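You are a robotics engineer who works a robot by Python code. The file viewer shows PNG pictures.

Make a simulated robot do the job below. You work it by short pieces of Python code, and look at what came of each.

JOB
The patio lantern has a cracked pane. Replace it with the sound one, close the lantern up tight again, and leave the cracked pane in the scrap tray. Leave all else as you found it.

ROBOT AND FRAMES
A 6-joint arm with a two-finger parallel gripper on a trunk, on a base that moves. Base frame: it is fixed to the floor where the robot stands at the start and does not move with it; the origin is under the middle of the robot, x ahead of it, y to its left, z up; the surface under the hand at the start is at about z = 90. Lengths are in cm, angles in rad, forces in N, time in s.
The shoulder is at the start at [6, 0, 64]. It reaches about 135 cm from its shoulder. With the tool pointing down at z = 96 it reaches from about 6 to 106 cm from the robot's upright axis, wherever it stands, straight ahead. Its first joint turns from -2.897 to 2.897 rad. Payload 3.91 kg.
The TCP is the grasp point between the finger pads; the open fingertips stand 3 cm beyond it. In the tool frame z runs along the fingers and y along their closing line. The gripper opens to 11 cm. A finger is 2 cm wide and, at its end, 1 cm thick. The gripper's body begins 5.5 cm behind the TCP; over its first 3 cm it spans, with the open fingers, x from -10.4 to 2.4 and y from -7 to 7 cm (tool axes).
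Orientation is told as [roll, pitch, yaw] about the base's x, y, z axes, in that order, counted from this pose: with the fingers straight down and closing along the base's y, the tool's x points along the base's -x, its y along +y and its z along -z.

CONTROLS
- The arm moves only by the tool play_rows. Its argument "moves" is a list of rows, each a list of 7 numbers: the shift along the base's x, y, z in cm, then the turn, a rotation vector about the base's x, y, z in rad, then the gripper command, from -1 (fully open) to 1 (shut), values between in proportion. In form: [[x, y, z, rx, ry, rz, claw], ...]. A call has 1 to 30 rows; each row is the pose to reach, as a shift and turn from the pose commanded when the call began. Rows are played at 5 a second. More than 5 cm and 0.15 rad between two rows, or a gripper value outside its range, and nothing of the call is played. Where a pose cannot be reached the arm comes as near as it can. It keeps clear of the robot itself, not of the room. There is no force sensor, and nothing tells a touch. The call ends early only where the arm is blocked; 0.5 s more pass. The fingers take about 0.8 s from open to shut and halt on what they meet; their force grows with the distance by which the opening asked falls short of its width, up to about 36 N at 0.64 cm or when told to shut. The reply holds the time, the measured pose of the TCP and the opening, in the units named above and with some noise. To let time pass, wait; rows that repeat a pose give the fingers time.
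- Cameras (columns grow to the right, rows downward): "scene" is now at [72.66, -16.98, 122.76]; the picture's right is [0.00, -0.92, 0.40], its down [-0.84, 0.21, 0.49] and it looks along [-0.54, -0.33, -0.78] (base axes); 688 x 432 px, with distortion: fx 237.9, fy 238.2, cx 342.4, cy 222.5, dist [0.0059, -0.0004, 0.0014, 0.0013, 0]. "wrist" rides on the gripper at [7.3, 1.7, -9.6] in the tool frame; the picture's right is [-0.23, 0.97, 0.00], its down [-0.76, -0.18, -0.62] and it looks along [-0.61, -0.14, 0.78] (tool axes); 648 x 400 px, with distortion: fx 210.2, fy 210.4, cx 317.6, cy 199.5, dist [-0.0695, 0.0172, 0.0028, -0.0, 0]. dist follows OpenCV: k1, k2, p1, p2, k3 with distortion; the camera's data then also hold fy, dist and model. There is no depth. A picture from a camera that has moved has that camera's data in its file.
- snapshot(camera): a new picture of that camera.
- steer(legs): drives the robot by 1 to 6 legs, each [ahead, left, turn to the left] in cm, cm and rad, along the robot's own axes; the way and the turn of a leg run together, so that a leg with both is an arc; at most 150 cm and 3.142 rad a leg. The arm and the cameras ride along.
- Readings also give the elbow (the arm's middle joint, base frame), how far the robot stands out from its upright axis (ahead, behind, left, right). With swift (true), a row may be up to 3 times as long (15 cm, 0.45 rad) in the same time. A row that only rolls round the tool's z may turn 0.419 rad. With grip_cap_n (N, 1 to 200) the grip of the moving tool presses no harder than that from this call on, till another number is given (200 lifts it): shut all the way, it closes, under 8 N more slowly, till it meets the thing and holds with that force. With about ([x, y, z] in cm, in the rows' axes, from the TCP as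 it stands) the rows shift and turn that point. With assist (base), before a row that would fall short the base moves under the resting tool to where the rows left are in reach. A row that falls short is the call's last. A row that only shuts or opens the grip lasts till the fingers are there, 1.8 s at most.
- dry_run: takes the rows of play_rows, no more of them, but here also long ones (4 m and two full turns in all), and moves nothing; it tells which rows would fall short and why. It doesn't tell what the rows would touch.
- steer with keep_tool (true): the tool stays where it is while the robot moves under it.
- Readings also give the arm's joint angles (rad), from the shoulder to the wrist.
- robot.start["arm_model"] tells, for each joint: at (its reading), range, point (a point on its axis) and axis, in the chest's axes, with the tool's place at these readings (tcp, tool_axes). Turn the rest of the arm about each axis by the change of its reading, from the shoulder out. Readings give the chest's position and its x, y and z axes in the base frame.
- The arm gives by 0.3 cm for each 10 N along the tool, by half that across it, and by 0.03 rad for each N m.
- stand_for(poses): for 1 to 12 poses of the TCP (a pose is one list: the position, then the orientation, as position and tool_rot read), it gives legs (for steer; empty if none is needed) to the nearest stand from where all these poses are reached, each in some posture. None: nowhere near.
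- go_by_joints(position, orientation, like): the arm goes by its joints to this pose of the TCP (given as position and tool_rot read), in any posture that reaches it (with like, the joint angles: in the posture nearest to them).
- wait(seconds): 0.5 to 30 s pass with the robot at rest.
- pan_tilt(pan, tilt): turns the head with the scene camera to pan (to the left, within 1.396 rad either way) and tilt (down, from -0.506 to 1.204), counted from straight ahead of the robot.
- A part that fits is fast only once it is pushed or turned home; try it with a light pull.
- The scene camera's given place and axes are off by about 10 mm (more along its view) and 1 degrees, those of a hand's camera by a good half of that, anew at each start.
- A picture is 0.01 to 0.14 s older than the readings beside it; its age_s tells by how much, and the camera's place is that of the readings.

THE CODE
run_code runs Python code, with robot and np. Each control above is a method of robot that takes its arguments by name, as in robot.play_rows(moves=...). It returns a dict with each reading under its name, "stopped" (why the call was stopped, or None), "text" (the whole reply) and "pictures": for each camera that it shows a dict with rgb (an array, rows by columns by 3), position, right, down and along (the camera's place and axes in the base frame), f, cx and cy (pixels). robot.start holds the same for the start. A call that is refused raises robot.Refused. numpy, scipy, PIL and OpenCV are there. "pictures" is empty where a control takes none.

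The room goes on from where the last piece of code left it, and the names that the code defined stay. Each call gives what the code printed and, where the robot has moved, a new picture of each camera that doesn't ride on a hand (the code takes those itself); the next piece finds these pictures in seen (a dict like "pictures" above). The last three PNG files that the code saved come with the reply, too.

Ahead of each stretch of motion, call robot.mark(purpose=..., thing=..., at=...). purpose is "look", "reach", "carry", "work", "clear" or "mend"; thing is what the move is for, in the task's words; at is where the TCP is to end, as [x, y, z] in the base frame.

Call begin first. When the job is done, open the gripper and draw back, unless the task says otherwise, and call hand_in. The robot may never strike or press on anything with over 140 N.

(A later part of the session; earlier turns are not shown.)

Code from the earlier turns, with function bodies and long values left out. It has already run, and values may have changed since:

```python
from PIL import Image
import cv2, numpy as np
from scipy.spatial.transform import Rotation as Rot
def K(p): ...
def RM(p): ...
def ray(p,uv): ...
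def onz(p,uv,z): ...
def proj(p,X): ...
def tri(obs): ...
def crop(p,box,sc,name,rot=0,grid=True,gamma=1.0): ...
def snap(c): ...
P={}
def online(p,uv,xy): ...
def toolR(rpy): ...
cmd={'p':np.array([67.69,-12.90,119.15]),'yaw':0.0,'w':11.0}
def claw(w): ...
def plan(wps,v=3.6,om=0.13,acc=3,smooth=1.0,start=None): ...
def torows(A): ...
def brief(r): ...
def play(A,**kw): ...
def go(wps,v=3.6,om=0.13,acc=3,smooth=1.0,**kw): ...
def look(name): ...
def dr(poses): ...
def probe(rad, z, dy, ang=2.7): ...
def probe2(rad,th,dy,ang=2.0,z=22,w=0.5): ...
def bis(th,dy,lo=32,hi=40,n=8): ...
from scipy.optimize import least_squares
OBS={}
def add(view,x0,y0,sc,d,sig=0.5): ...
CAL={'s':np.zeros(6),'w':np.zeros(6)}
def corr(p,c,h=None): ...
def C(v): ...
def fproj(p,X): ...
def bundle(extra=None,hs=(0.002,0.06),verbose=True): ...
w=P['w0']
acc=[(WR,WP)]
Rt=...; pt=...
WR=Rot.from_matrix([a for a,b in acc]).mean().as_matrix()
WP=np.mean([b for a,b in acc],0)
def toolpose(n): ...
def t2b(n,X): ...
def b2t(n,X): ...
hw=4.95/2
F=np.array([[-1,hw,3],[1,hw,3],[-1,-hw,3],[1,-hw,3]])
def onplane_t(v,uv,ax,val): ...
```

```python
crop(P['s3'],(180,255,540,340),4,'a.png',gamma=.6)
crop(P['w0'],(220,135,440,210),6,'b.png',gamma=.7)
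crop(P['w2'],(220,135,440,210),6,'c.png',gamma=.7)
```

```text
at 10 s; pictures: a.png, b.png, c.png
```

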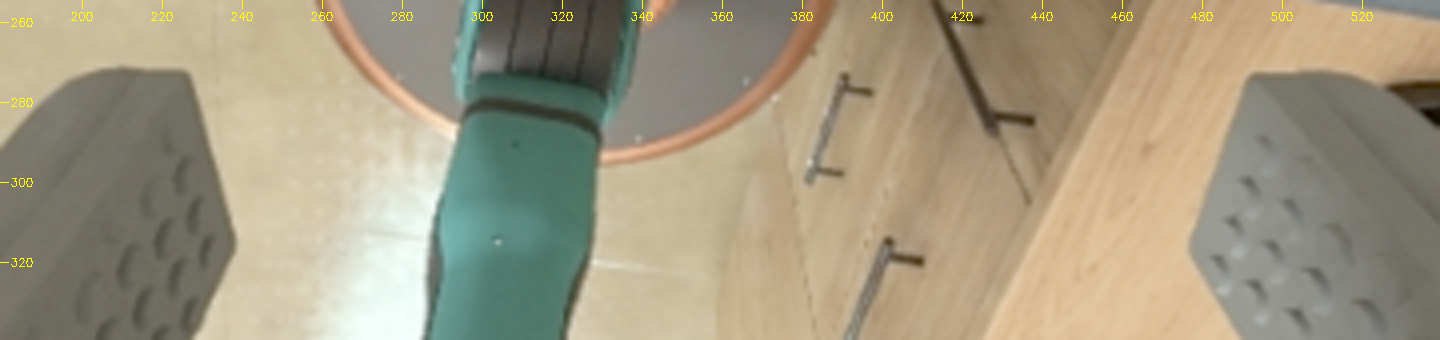

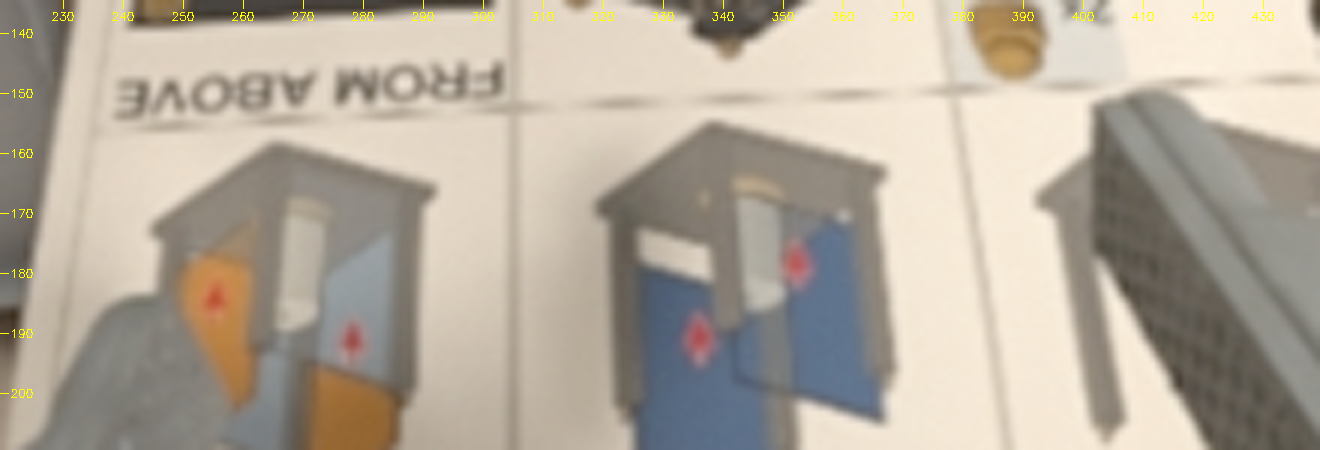

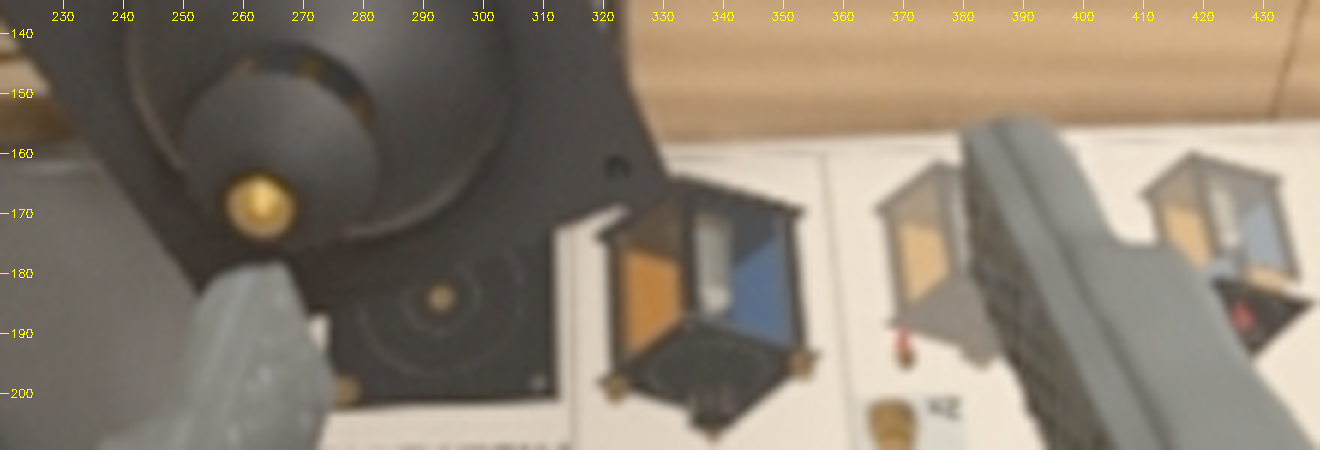

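```python
FO=[]
def addf(v,wd,x0,y0,sc,l):
    for sx,sy,X,Y in l: FO.append((v,wd,sx,sy,x0+X/sc-.5,y0+Y/sc-.5))
addf('s3',8.02,180,255,4,[(-1,1,190,72),(1,1,237,245),(-1,-1,1250,73),(1,-1,1189,248)])
addf('s4',4.98,200,255,4,[(-1,1,285,68),(1,1,314,255),(-1,-1,947,71),(1,-1,913,252)])
addf('w0',11.0,220,135,6,[(1,1,1092,103),(-1,1,1094,252)])
addf('w2',8.02,220,135,6,[(1,1,960,127),(-1,1,966,275),(1,-1,286,261),(-1,-1,334,385)])
addf('w4',4.98,230,140,6,[(1,1,770,115),(1,-1,335,208)])
# nominal camera poses in the tool frame
def camtool(v):
    p,R=toolpose(v[1:]);q=dict(P[v]);q['position']=R.T@(P[v]['position']-p)
    for k in('right','down','along'): q[k]=R.T@P[v][k]
    return q
for v in ('s3','s4','s1','s2'): print(v,camtool(v)['position'],camtool(v)['along'])
CT={v:camtool(v) for v in {f[0] for f in FO}}
FP=[0.1,1.0,3.0]
def fres(c,fp):
    return np.concatenate([(fproj(corr(CT[v],c[v[0]]),[sx*fp[1],sy*(wd/2+fp[0]),fp[2]])[0]-(u,vv))/1.0 for v,wd,sx,sy,u,vv in FO])
def extra(c,X):
    so=least_squares(lambda fp:np.r_[fres(c,fp),(fp[2]-3)/.05],FP,max_nfev=3);return so.fun
def extra(c,X): return fres(c,FP)
for it in range(4):
    PT=bundle(extra,verbose=it==3)
    so=least_squares(lambda fp:fres(CAL,[*fp,3.0]),FP[:2]);FP[:2]=so.x;print(FP,so.fun.round(1))
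```

```text
s3 [-5.999  0.015 -2.484] [0.451 0.    0.893]
s4 [-6.058  0.041 -2.596] [0.452 0.001 0.892]
s1 [-4.82  -2.95  -3.228] [ 0.541 -0.238  0.806]
s2 [-4.927 -2.854 -3.215] [ 0.541 -0.237  0.807]
[np.float64(0.10988467111615184), np.float64(0.9844148527324725), 3.0] [-3.9  0.1 -2.6  1.9 -1.8  0.4 -2.4  2.1  3.3  0.1  3.5 -2.2  3.3 -0.3
  1.6 -0.8 -0.2 -0.6 -0.6 -1.4 -0.2 -0.3  0.4 -1.5 -0.4  0.3  0.8 -0.2
 -0.5  1.   0.8  0. ]
[np.float64(0.11288539914310707), np.float64(0.9835072354900642), 3.0] [-3.9 -0.1 -2.6  1.7 -1.9  0.3 -2.4  1.9  3.2 -0.1  3.4 -2.4  3.3 -0.4
  1.6 -1.  -0.2 -0.7 -0.7 -1.5 -0.2 -0.4  0.3 -1.6 -0.5  0.2  0.8 -0.3
 -0.5  1.   0.8 -0. ]
[np.float64(0.11431397643958316), np.float64(0.9837292630653934), 3.0] [-3.9 -0.1 -2.6  1.6 -1.9  0.2 -2.5  1.8  3.2 -0.1  3.4 -2.5  3.3 -0.4
  1.6 -1.  -0.3 -0.7 -0.7 -1.5 -0.2 -0.4  0.3 -1.6 -0.5  0.2  0.8 -0.3
 -0.5  0.9  0.7 -0. ]
{'s': array([-0.007, -0.007,  0.   , -0.345,  0.402, -0.211]), 'w': array([-0.003, -0.008, -0.001, -0.322, -0.43 , -1.021])} sd [0.002 0.002 0.002 0.035 0.025 0.036 0.002 0.002 0.002 0.04  0.043 0.049]
{'0': array([-0.001, -0.   , -0.001,  0.   , -0.053, -0.021]), '1': array([-0.001, -0.   ,  0.   ,  0.039,  0.001, -0.018]), '2': array([-0.   ,  0.001,  0.001, -0.001,  0.019,  0.019]), '3': array([-0.   , -0.   , -0.001,  0.   ,  0.054,  0.009]), '4': array([-0.004,  0.002,  0.002, -0.039, -0.021,  0.011])}
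s0 rms 0.28 []
s1 rms 0.26 []
s2 rms 0.18 []
s3 rms 0.36 []
s4 rms 0.28 []
w0 rms 0.46 []
w2 rms 0.29 []
w4 rms 0.45 []
bFL [ 45.17 -12.68  90.09] [0.09 0.1  0.47]
bFR [ 47.4  -25.74  90.56] [0.17 0.28 0.97]
board [43.2  18.08 89.44] [0.12 0.2  0.25]
cFL [ 44.85 -12.47 106.73] [0.05 0.05 0.09]
cFR [ 47.12 -25.88 106.87] [0.06 0.07 0.08]
cRL [ 58.26 -10.24 106.74] [0.04 0.05 0.07]
cRR [ 60.46 -23.42 107.11] [0.08 0.17 0.27]
ftip [ 52.64 -18.08 113.95] [0.06 0.1  0.2 ]
nFtip [ 46.24 -13.39 108.87] [0.06 0.06 0.11]
nRtip [ 58.99 -22.27 109.29] [0.08 0.24 0.38]
pTR [ 37.98 -38.23 105.85] [0.13 0.22 0.21]
pinL [ 57.26 -11.57 106.84] [0.04 0.04 0.07]
pinR [ 48.08 -24.49 106.92] [0.05 0.06 0.08]
rFL [ 38.1  -26.99  93.38] [0.13 0.17 0.32]
rRR [ 54.64 -42.25  93.34] [0.1  0.17 0.19]
s1l [ 39.41 -28.03  93.63] [0.12 0.16 0.3 ]
s2r [ 41.48 -39.1   93.32] [0.13 0.24 0.31]
s3r [ 45.45 -39.82  93.32] [0.11 0.26 0.32]
s4r [ 49.43 -40.4   93.53] [0.1  0.18 0.21]
s5r [ 53.35 -41.14  93.47] [0.09 0.16 0.18]
sheet [ 62.87 -25.86  90.37] [0.08 0.12 0.23]
[np.float64(0.11508081913964434), np.float64(0.9839207589760238), 3.0] [-3.9 -0.1 -2.6  1.6 -1.9  0.2 -2.5  1.8  3.2 -0.1  3.4 -2.5  3.3 -0.4
  1.6 -1.  -0.3 -0.7 -0.7 -1.5 -0.2 -0.4  0.3 -1.6 -0.5  0.2  0.8 -0.3
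 -0.5  0.9  0.7 -0. ]
at 10 s; pictures: none, as the robot has not moved
```

```python
NF=np.array([46.22,-13.42]);NR=np.array([59.13,-22.60]);ZR=106.85
robot.mark(purpose='reach',thing='front roof nut of the lantern',at=[*NF,110.2])
r=go([(*NF,114,-2.8,4),(*NF,110.2,-2.9,3.6)],v=2.0)
s,w=look('5')
def over(v,pts,box,sc,name,gamma=.6,lines=()):
    crop(P[v],box,sc,name,gamma=gamma);im=np.array(Image.open(name));q=C(v)
    f=lambda X:(fproj(q,np.array(X,float))-box[:2]+.5)*sc
    if len(pts):
        for u in f(pts): cv2.circle(im,(int(round(u[0])),int(round(u[1]))),1,(255,0,0),-1)
    for L in lines:
        L=np.array(L,float);L=np.concatenate([np.linspace(a,b,8) for a,b in zip(L[:-1],L[1:])])
        cv2.polylines(im,[np.round(f(L)).astype(np.int32)],False,(0,255,0),1)
    Image.fromarray(im).save(name)
def ring(c,z,r,n=24): a=np.arange(n)*2*np.pi/n;return np.c_[c[0]+r*np.cos(a),c[1]+r*np.sin(a),np.full(n,z)]
def nutpts(c,z): return np.r_[ring(c,z,.9),ring(c,z+1.0,.9),[[*c,z+2.05]]]
over('s5',nutpts(NF,ZR),(270,230,440,380),6,'a.png')
over('w5',nutpts(NF,ZR),(270,135,380,225),8,'b.png')
```

```text
{'stopped': None, 'time': 11.9, 'position': [46.09, -13.21, 110.36], 'tool_rot': [0.003, -0.001, -2.9], 'gripper_width': 3.7, 'joint angles': [0.321, -0.284, 0.0, 1.778, 0.0, 1.646, 2.578], "joints allow a turn about the tool's z of": [0.349, -5.585], 'head pan, tilt': [0.0, 0.468]}
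at 12 s; pictures: scene, a.png, b.png
```

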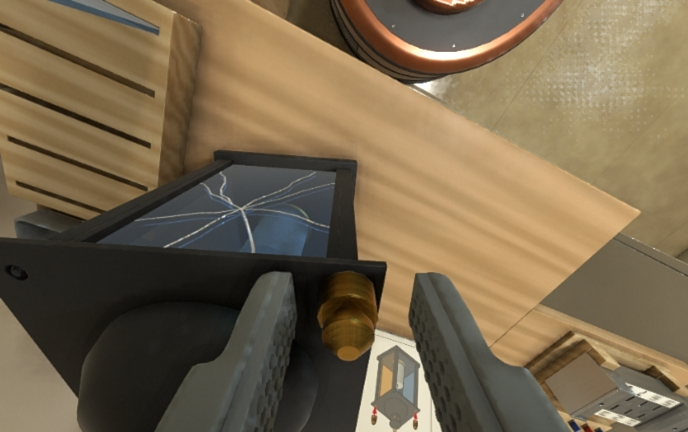

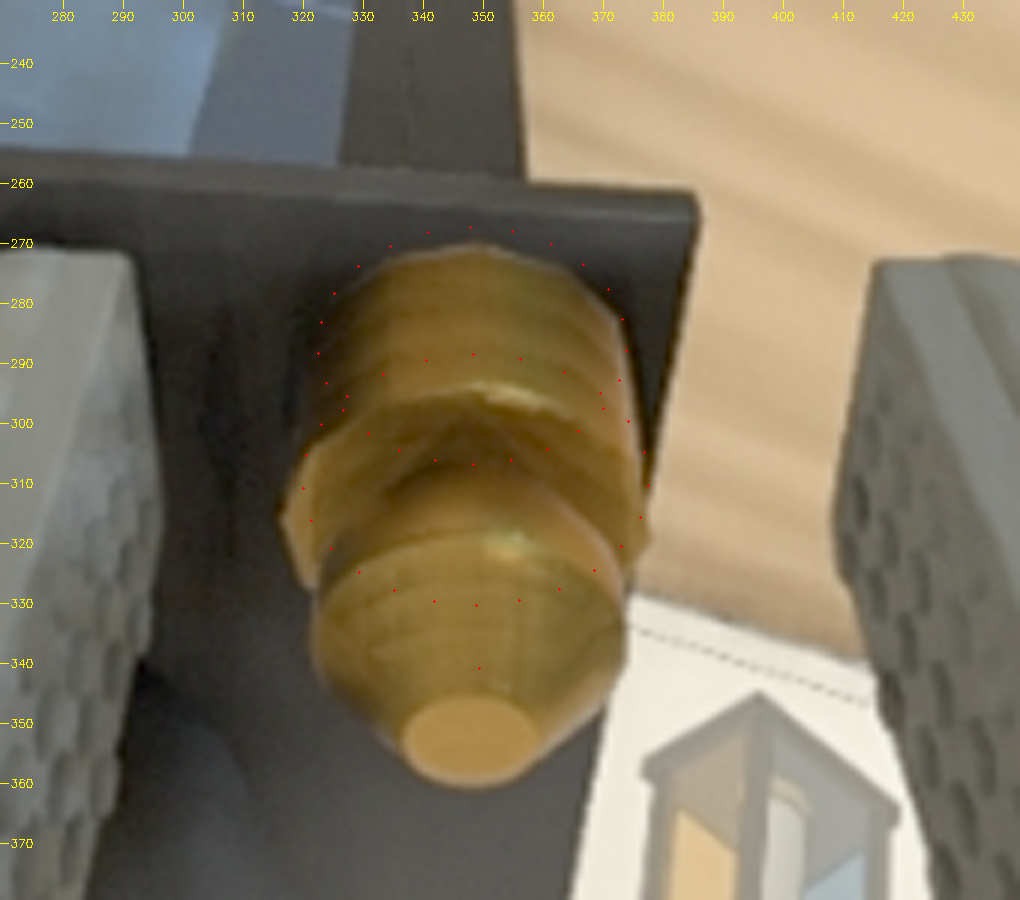

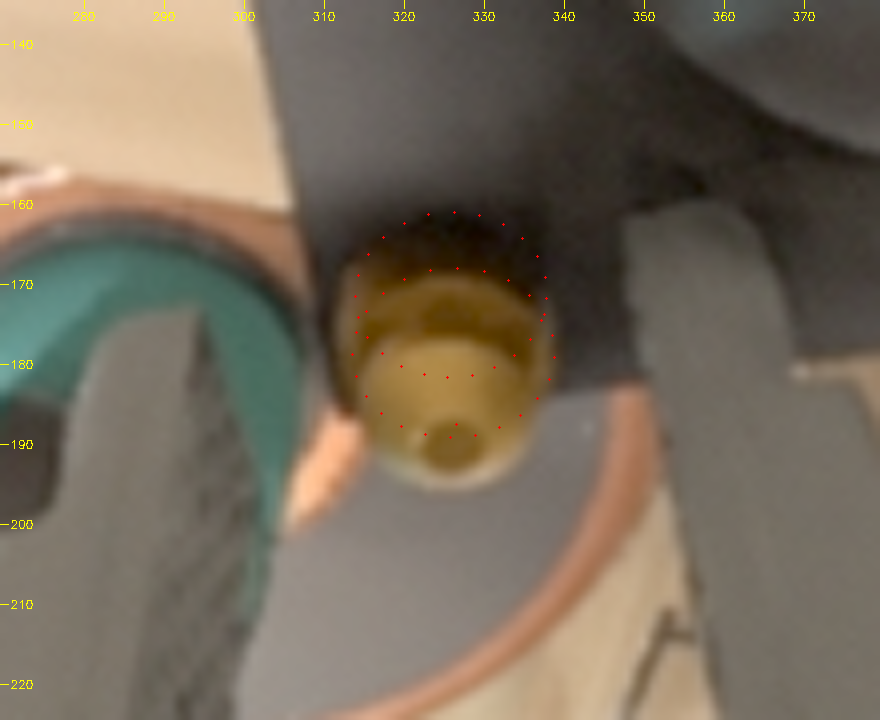

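```python
# steady (noise-free) camera poses in the tool frame
def meancam(vs):
    qs=[camtool(v) for v in vs];q=dict(qs[0]);q['position']=np.mean([a['position'] for a in qs],0)
    q['right'],q['down'],q['along']=Rot.from_matrix([RM(a).T for a in qs]).mean().as_matrix().T;return q
for i in range(6): look('5_%d'%i)
print([np.round(P['w5_%d'%i]['position'],2) for i in range(6)])
print([np.round(P['s5_%d'%i]['position'],2) for i in range(6)])
ST=meancam(['s3','s4','s5']);WT=meancam(['w3','w4','w5'])
def tt(us,uw): return tri([(corr(ST,CAL['s']),us),(corr(WT,CAL['w']),uw)])
X,e=tt((347.8,353),(326,190.25));print(X,e,t2b('5',X),toolpose('5')[0])
print(tri([(C('s5'),(347.8,353)),(C('w5'),(326,190.25))]))
print(robot.wait(seconds=0.5)['text'])
```

```text
[array([ 53.47, -13.15, 119.92]), array([ 53.47, -13.15, 119.92]), array([ 53.47, -13.15, 119.92]), array([ 53.47, -13.15, 119.92]), array([ 53.47, -13.15, 119.92]), array([ 53.47, -13.15, 119.92])]
[array([ 40.22, -14.7 , 112.86]), array([ 40.22, -14.7 , 112.86]), array([ 40.22, -14.7 , 112.86]), array([ 40.22, -14.7 , 112.86]), array([ 40.22, -14.7 , 112.86]), array([ 40.22, -14.7 , 112.86])]
[0.235 0.221 1.139] [0.05, 0.05] [[ 46.237 -13.423 109.221]] [ 45.956 -13.265 110.36 ]
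(array([ 46.248, -13.416, 109.238]), [0.04, 0.04])
time: 12.4
position: [46.09, -13.21, 110.36]
tool_rot: [0.001, -0.001, -2.898]
gripper_width: 3.7
joint angles: [0.321, -0.284, 0.0, 1.778, 0.0, 1.646, 2.576]
elbow: [-5.57, 3.88, 122.13]
robot x, y, heading: [0.49, -0.08, 0.003]
stands out: [56.1, 30.5, 30.5, 30.5]
chest position: [6.13, -0.03, 64.02]
chest axes: [[1.0, 0.0, -0.0016], [0.0, 1.0, 0.0002], [0.0016, -0.0002, 1.0]]
head pan, tilt: [0.0, 0.468]
at 12 s; pictures: scene
```

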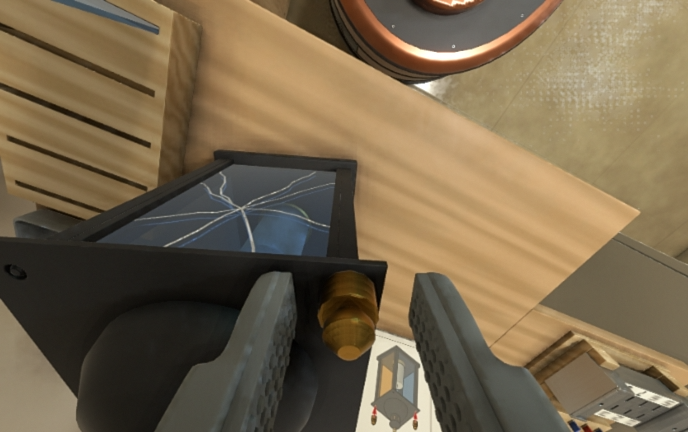

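```python
robot.mark(purpose='work',thing='unscrew the front roof nut',at=[*NF,110.2])
p=cmd['p']+[0.2,-0.16,-0.08];y=cmd['yaw']
r=play([[*p,y,3.2],[*p,y,2.4],[*p,y,0],[*p,y,0]],grip_cap_n=30)
s,w=look('6')
r=play([[*p,y+0.06,0],[*p,y+0.13,0],[*p,y+0.2,0]])
s,w=look('7')
def roofline(c,th,z,h=6.8):
    return [[*(np.array(c)+Rot.from_rotvec([0,0,th]).as_matrix()[:2,:2]@np.array(q)*h),z] for q in[(-1,-1),(-1,1),(1,1),(1,-1),(-1,-1)]]
LC=np.array([52.67,-18.03]);LT=0.1676
over('s6',nutpts(NF,ZR),(0,130,440,400),3,'a.png',lines=[roofline(LC,LT,ZR)])
over('s7',nutpts(NF,ZR),(0,130,440,400),3,'b.png',lines=[roofline(LC,LT,ZR)])
over('w7',nutpts(NF,ZR),(250,0,560,230),4,'c.png',lines=[roofline(LC,LT,ZR)])
```

```text
{'stopped': None, 'time': 13.7, 'position': [46.33, -13.39, 110.23], 'tool_rot': [-0.003, -0.002, -2.897], 'gripper_width': 1.8, 'joint angles': [0.323, -0.281, 0.0, 1.778, 0.0, 1.646, 2.573], "joints allow a turn about the tool's z of": [0.349, -5.585], 'head pan, tilt': [0.0, 0.468]}
{'stopped': None, 'time': 14.8, 'position': [46.41, -13.4, 110.24], 'tool_rot': [-0.002, -0.004, -2.704], 'gripper_width': 1.73, 'joint angles': [0.323, -0.279, 0.0, 1.777, 0.0, 1.646, 2.381], "joints allow a turn about the tool's z of": [0.524, -5.236], 'head pan, tilt': [0.0, 0.468]}
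at 15 s; pictures: scene, a.png, b.png, c.png
```

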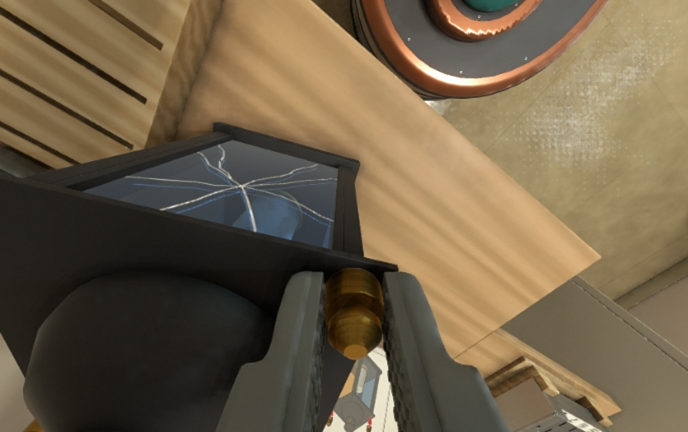

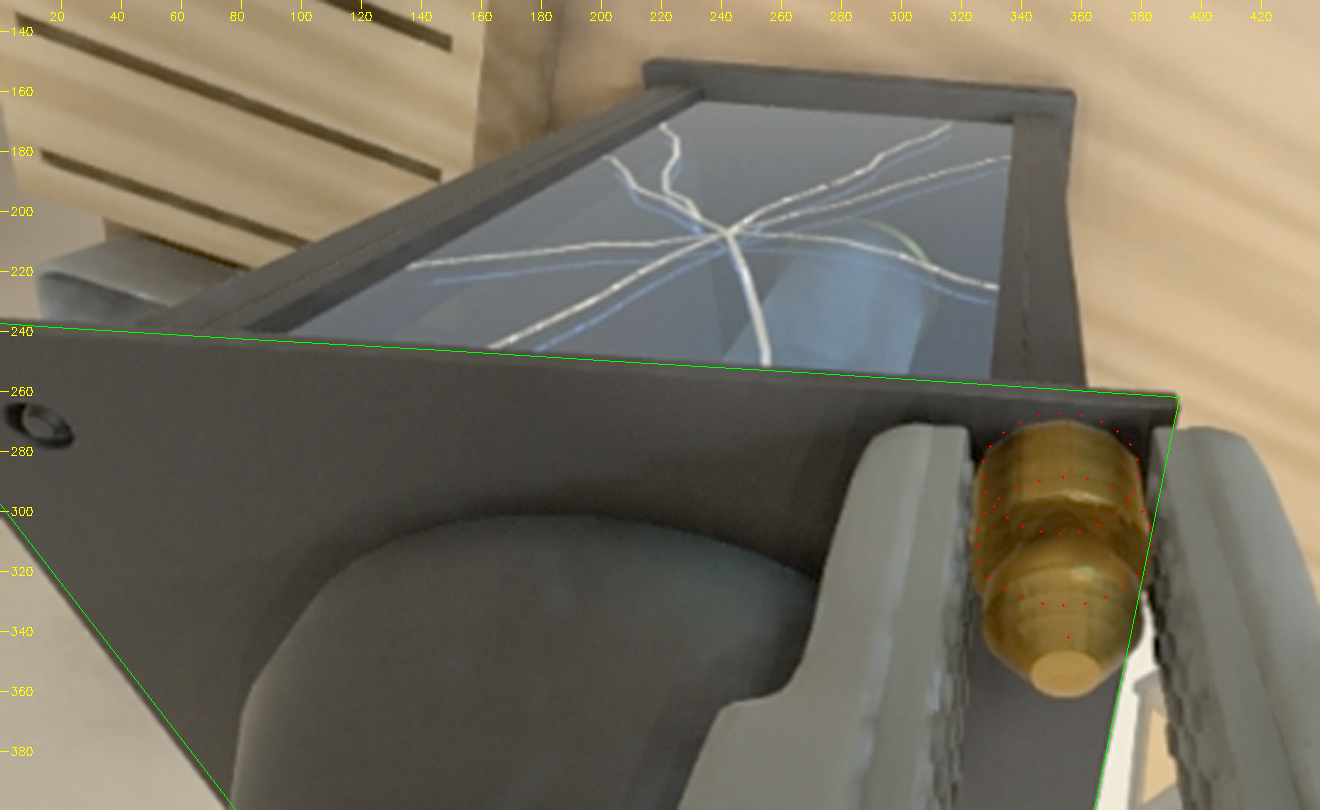

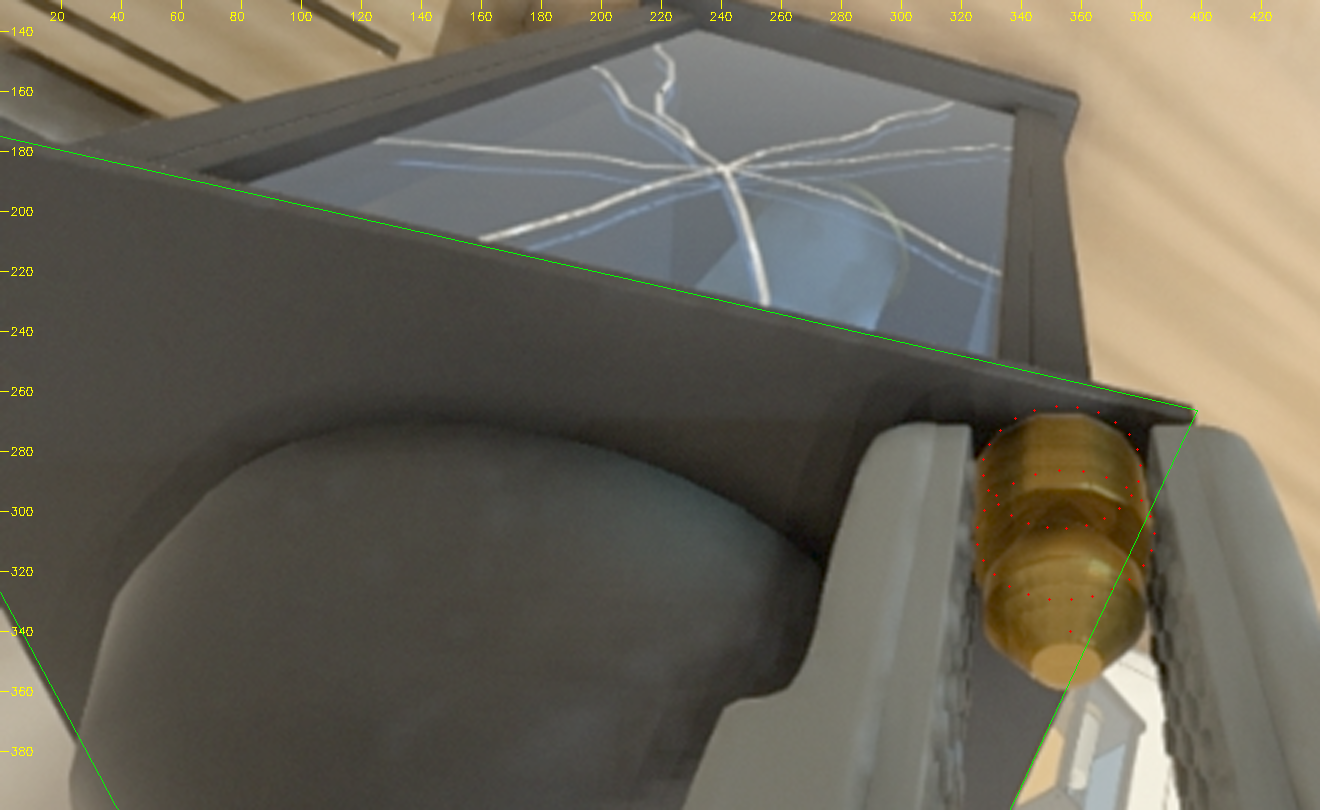

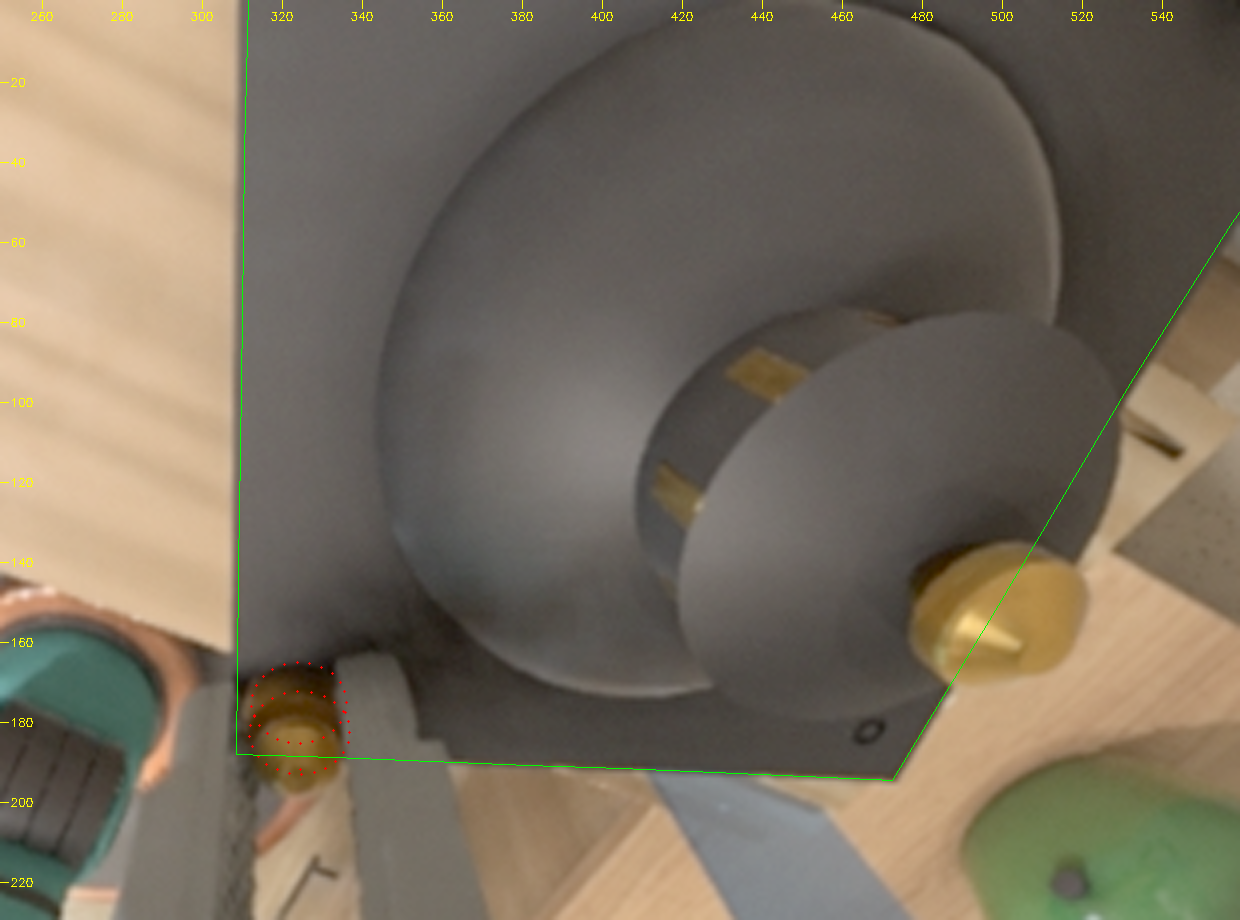

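```python
y=cmd['yaw']
r=play([[*p,y+0.08,0],[*p,y+0.18,0],[*p,y+0.27,0]],grip_cap_n=200)
s,w=look('8')
def strip(vs,box,sc,name,gamma=.6):
    ims=[cv2.resize((255*(P[v]['rgb'][box[1]:box[3],box[0]:box[2]]/255.)**gamma).astype(np.uint8),None,fx=sc,fy=sc,interpolation=cv2.INTER_CUBIC) for v in vs]
    Image.fromarray(np.hstack(ims)).save(name)
strip(['s6','s7','s8'],(310,255,400,370),5,'a.png')
over('s8',nutpts(NF,ZR),(0,80,440,400),3,'b.png',lines=[roofline(LC,LT,ZR)])
```

```text
{'stopped': None, 'time': 15.8, 'position': [46.43, -13.4, 110.23], 'tool_rot': [-0.005, 0.001, -2.436], 'gripper_width': 1.65, 'joint angles': [0.325, -0.279, 0.0, 1.777, 0.003, 1.648, 2.11], "joints allow a turn about the tool's z of": [0.873, -5.061], 'head pan, tilt': [0.0, 0.468]}
at 16 s; pictures: scene, a.png, b.png
```

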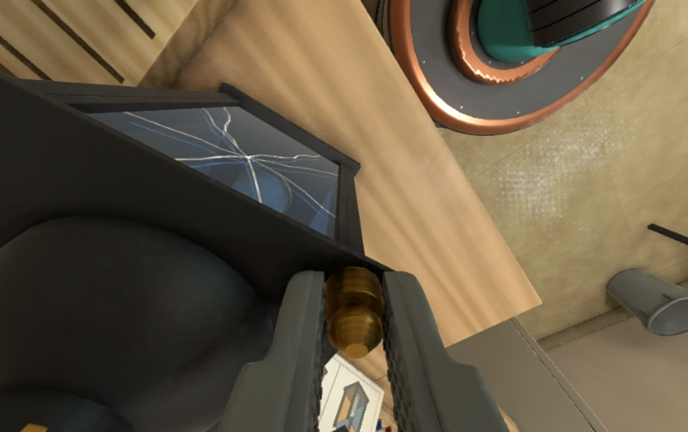

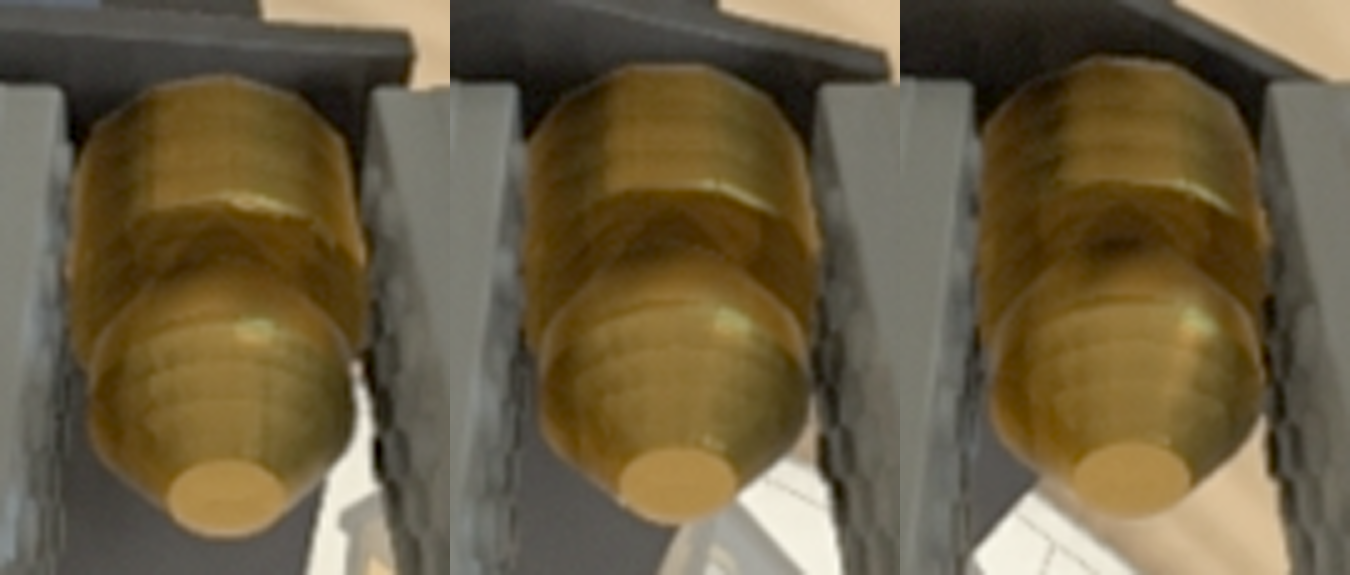

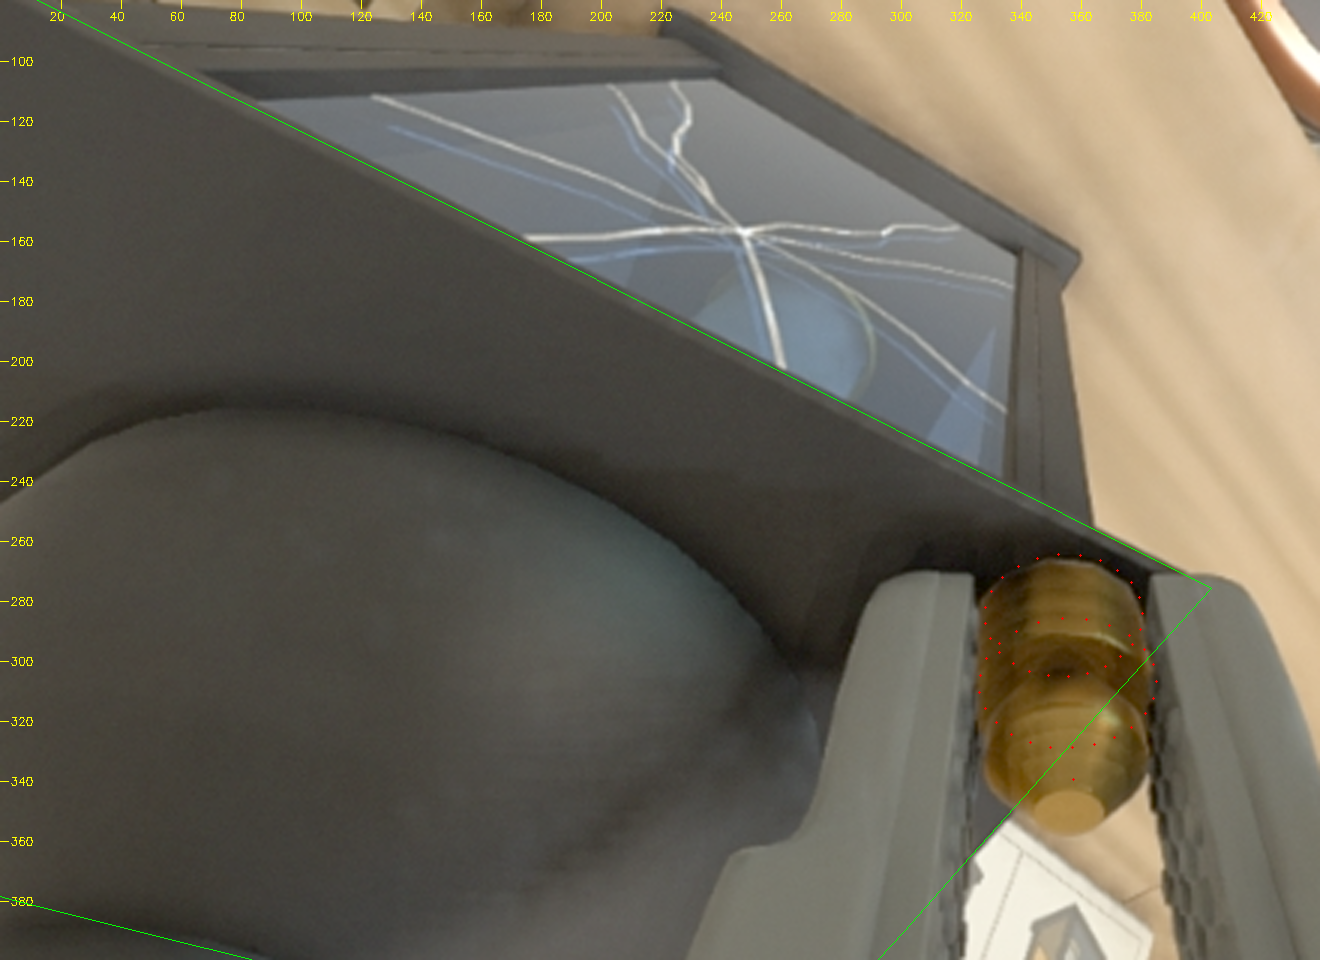

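```python
p=np.array([46.28,-13.46,110.2])
r=go([(*p,-1.55,0)],om=0.2,acc=2)
s,w=look('9')
strip(['s7','s8','s9'],(310,255,400,370),5,'a.png')
over('w9',nutpts(NF,ZR),(150,0,560,260),3,'c.png',lines=[roofline(LC,LT,ZR)])
```

```text
{'stopped': None, 'time': 17.6, 'position': [46.43, -13.4, 110.24], 'tool_rot': [-0.003, 0.003, -1.554], 'gripper_width': 1.65, 'joint angles': [0.323, -0.281, 0.0, 1.777, 0.002, 1.648, 1.232], "joints allow a turn about the tool's z of": [1.745, -4.189], 'head pan, tilt': [0.0, 0.468]}
at 18 s; pictures: scene, a.png, c.png
```

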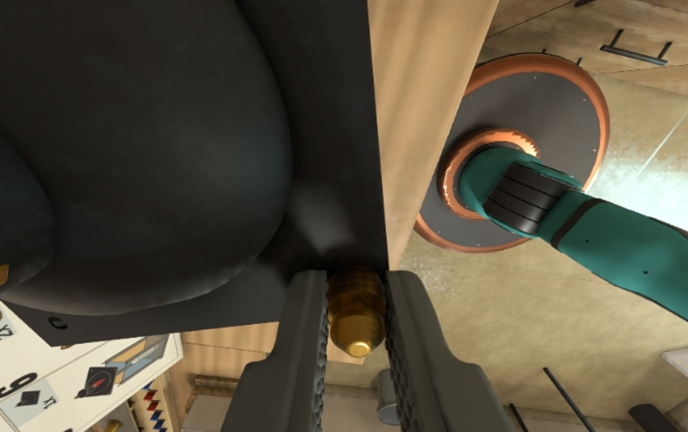

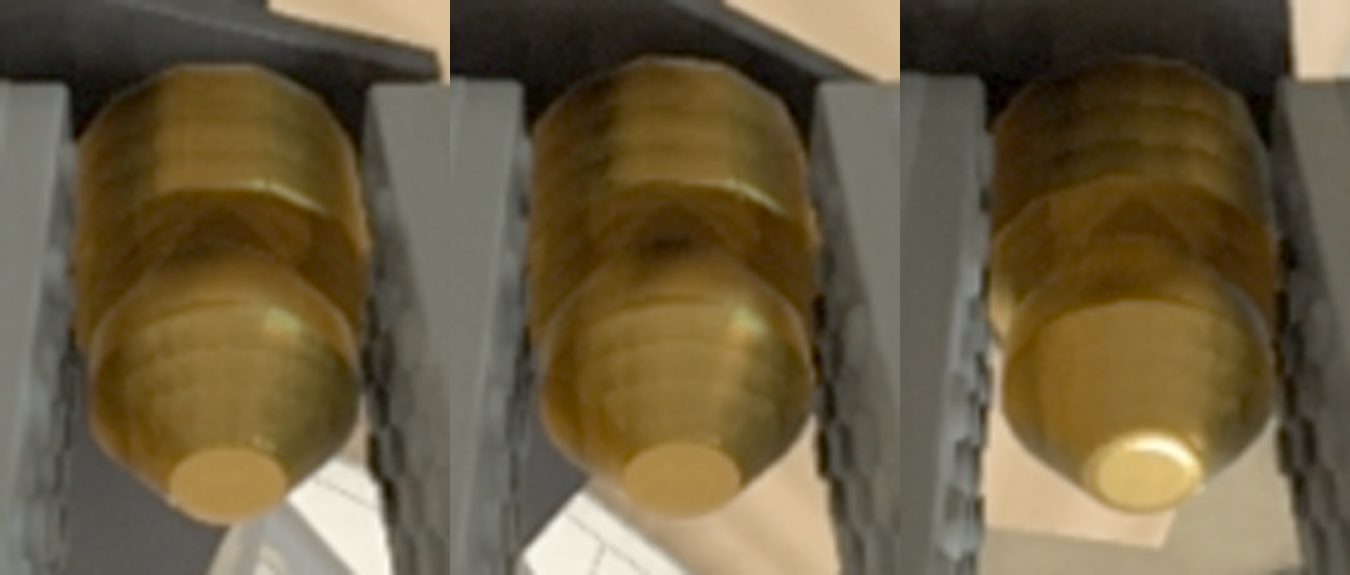

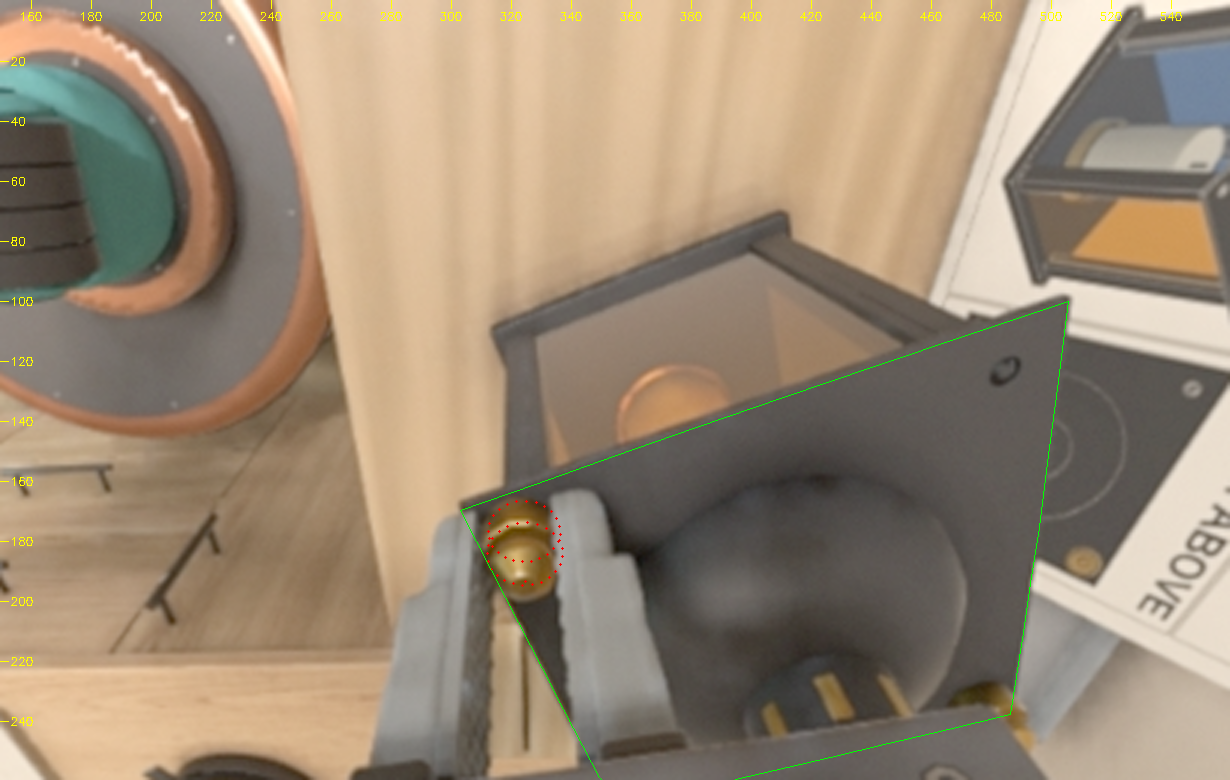

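```python
def sample(v,X,gamma=.6,cam=None):
    uv=fproj(cam or C(v),X.reshape(-1,3)).reshape(*X.shape[:2],2).astype(np.float32)
    im=cv2.remap(P[v]['rgb'],uv[...,0],uv[...,1],cv2.INTER_CUBIC);return (255*(im/255.)**gamma).astype(np.uint8)
def plan_view(v,c,z,half,n=340,th=0,gamma=.6):
    g=np.linspace(half,-half,n);A,B=np.meshgrid(g,g,indexing='ij');cs,sn=np.cos(th),np.sin(th)
    return sample(v,np.dstack([c[0]+cs*A-sn*B,c[1]+sn*A+cs*B,np.full_like(A,z)]),gamma)
rows=[]
for z in (107.0,108.05):
    rows.append(np.hstack([plan_view(v,(46.25,-13.42),z,1.4) for v in('s6','s7','s8','s9')]))
im=np.vstack(rows)
for i in range(4):
    for j in range(2): cv2.circle(im,(170+340*i,170+340*j),2,(255,0,0),-1)
Image.fromarray(im).save('a.png')
strip(['s6','s7'],(315,258,395,365),8,'b.png',.5);strip(['s8','s9'],(315,258,395,365),8,'c.png',.5)
```

```text
at 18 s; pictures: a.png, b.png, c.png
```

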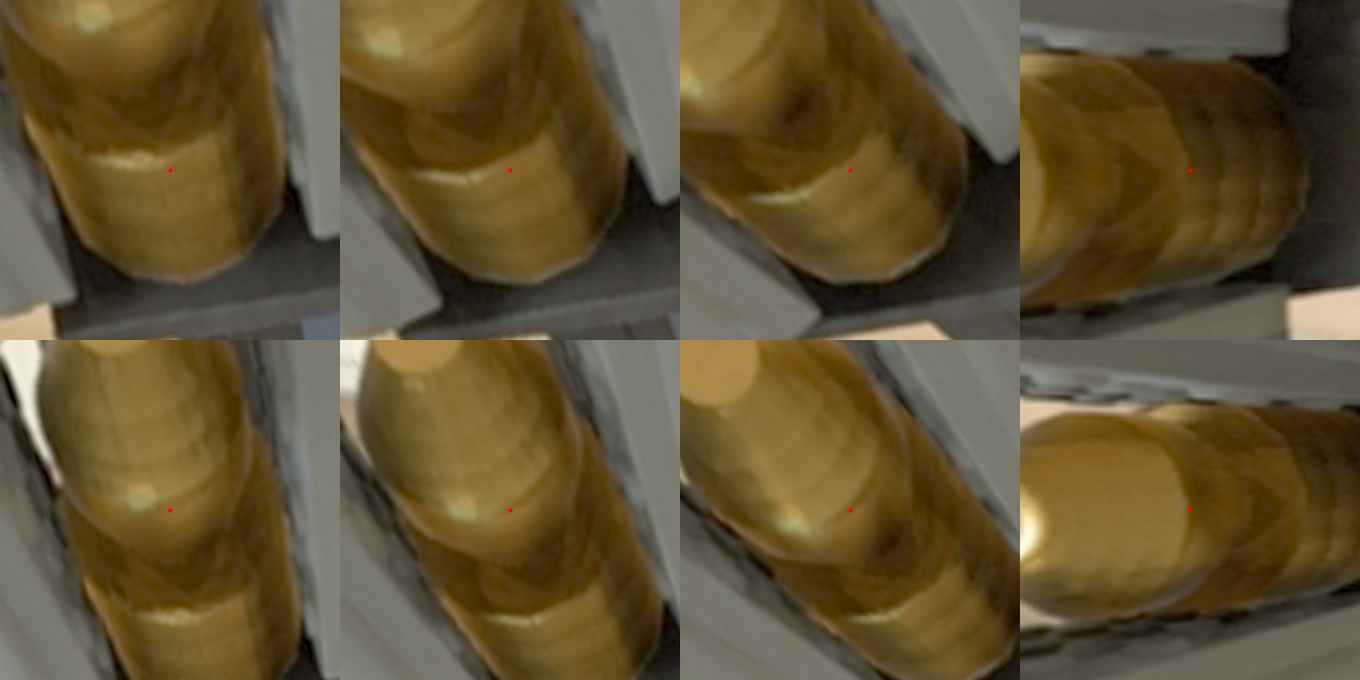

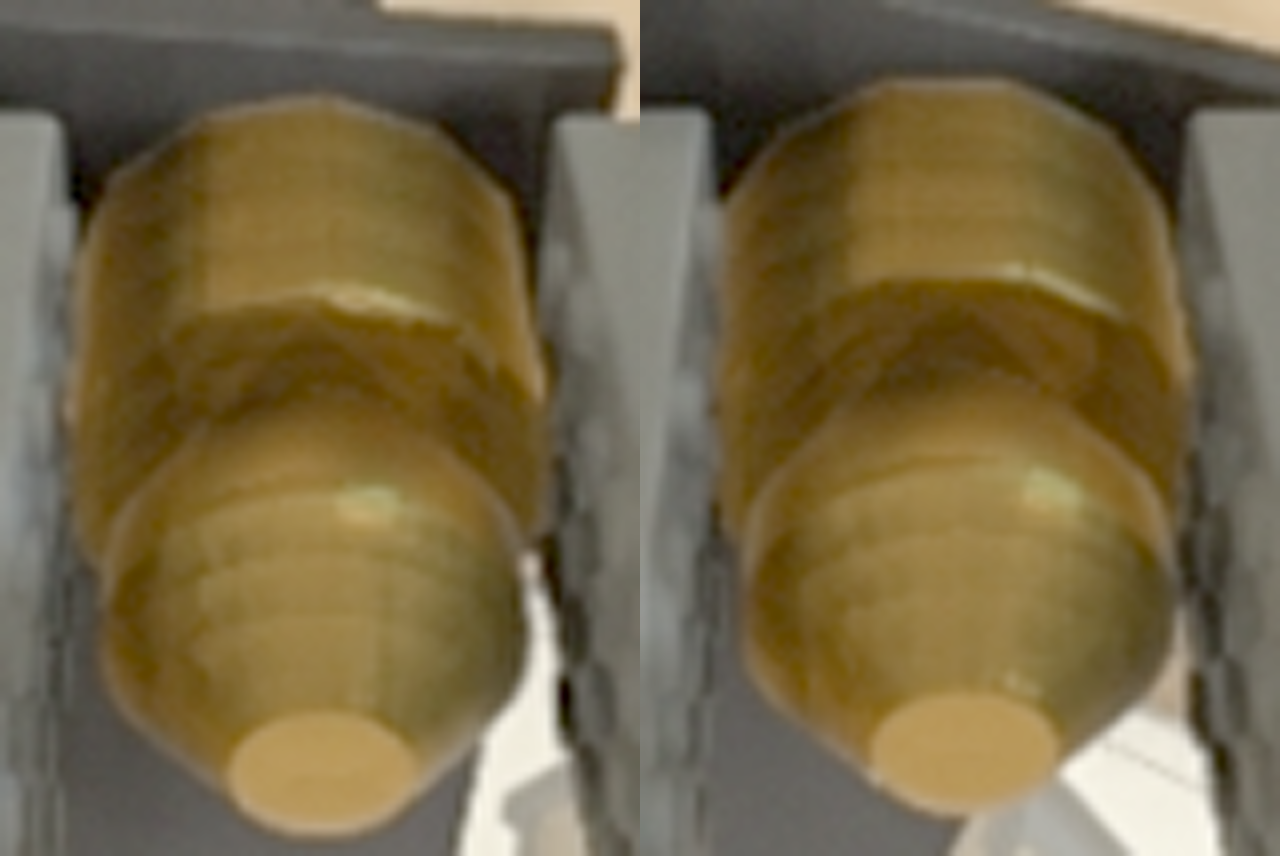

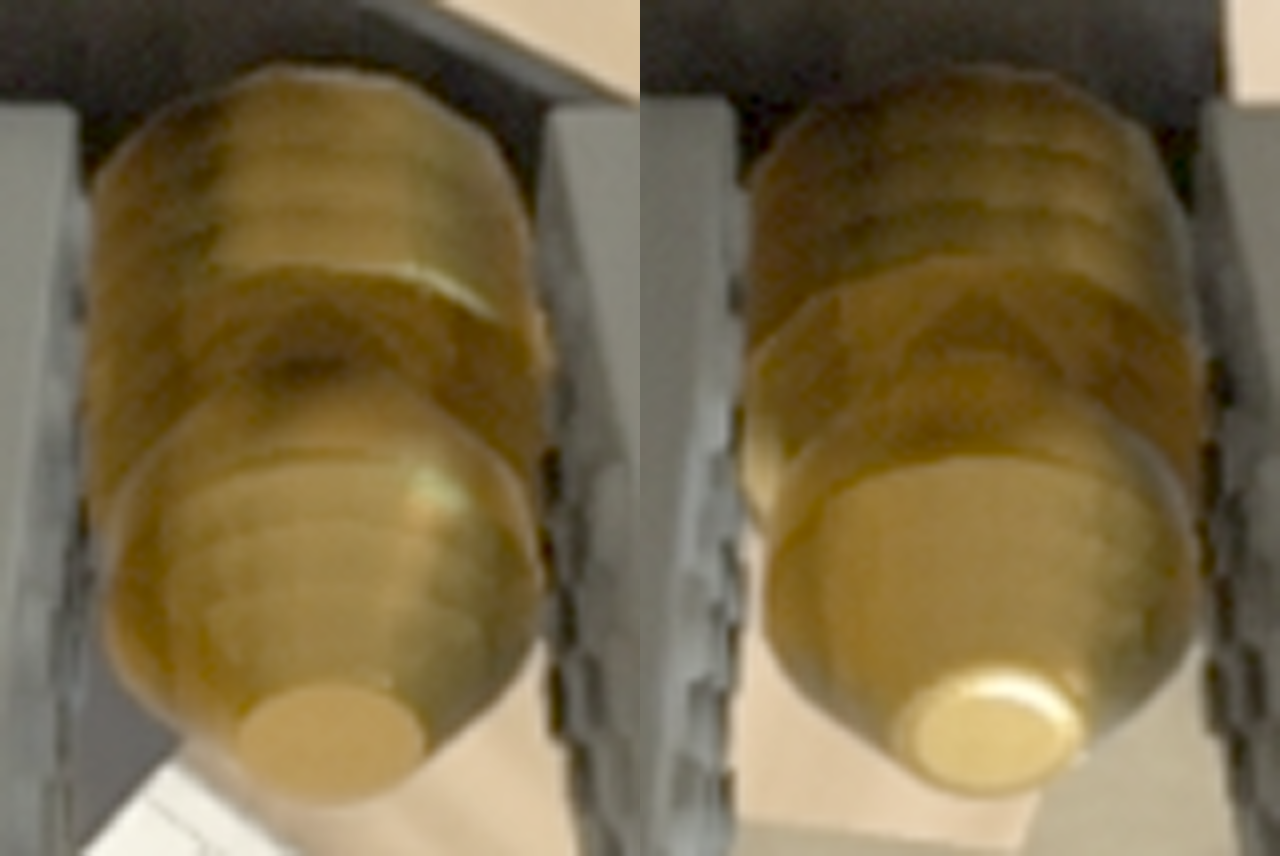

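```python
strip(['w6','w7','w8','w9'],(306,160,342,205),9,'a.png',.6)
for n in '6789': print(n,toolpose(n)[0],camtool('s'+n)['position'])
```

```text
6 [ 46.175 -13.297 110.234] [-6.015  0.092 -2.519]
7 [ 46.253 -13.388 110.288] [-5.972 -0.012 -2.46 ]
8 [ 46.335 -13.378 110.215] [-6.029 -0.024 -2.535]
9 [ 46.215 -13.348 110.155] [-6.03   0.075 -2.593]
at 18 s; pictures: a.png
```

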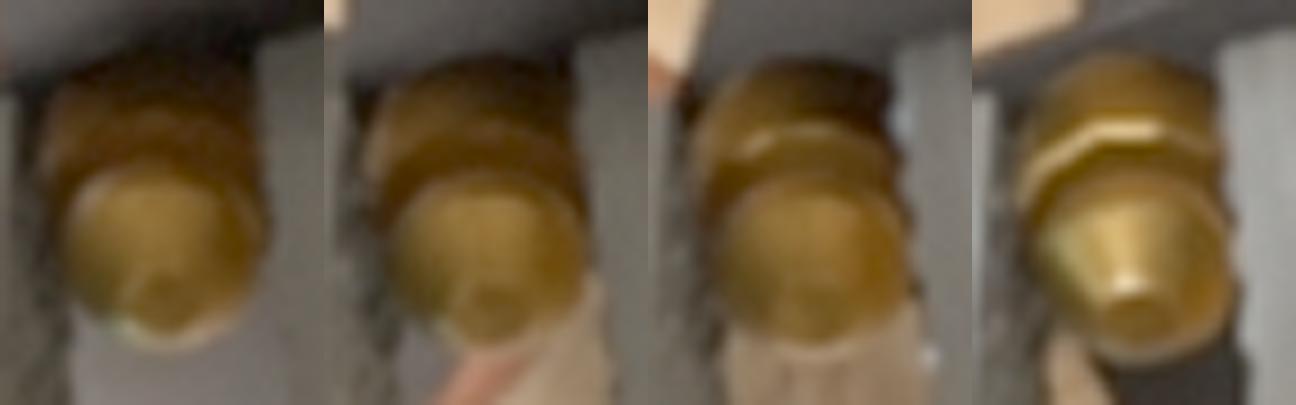

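```python
def cc(x0,y0,sc,X,Y): return (x0+X/sc-.5,y0+Y/sc-.5)
for n,a,b in[('6',(322,773),(170,303)),('7',(325,753),(168,313)),('8',(332,743),(167,316)),('9',(355,738),(166,322))]:
    X,e=tt(cc(315,258,8,*a),cc(306,160,9,*b));print(n,X,e,t2b(n,X))
r=robot.pan_tilt(pan=-1.15,tilt=0.47);brief(r)
for th in (0.45,0.6,0.75): print(th,bis(th,-2.4,31.5,42,7),bis(th,-3.05,31.5,42,7))
print(dr([[*p,yw,0] for yw in (-0.5,0.5,1.5,2.2,2.55)]))
```

```text
6 [0.109 0.063 1.025] [0.03, 0.03] [[ 46.292 -13.33  109.208]]
7 [0.019 0.042 1.03 ] [0.04, 0.04] [[ 46.285 -13.416 109.258]]
8 [-0.015  0.024  1.042] [0.04, 0.04] [[ 46.337 -13.403 109.173]]
9 [-0.062 -0.021  1.031] [0.01, 0.01] [[ 46.191 -13.409 109.124]]
{'stopped': None, 'time': 19.4, 'position': [46.42, -13.4, 110.24], 'tool_rot': [-0.001, 0.003, -1.554], 'gripper_width': 1.65, 'joint angles': [0.323, -0.281, 0.0, 1.777, 0.003, 1.646, 1.232], 'head pan, tilt': [-1.148, 0.468]}
0.45 would fall short: row 4, 5 (row 4: joint 6 at its end (1 is at the shoulder); short by 15. would fall short: row 4, 5 (row 4: joint 6 at its end (1 is at the shoulder); short by 21.
0.6 would fall short: row 4, 5 (row 4: joint 6 at its end (1 is at the shoulder); short by 15. would fall short: row 4, 5 (row 4: joint 6 at its end (1 is at the shoulder); short by 22.
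0.75 would fall short: row 4, 5 (row 4: joint 6 at its end (1 is at the shoulder); short by 16. would fall short: row 4, 5 (row 4: joint 6 at its end (1 is at the shoulder); short by 22.
every row is in reach
at 19 s; pictures: scene
```

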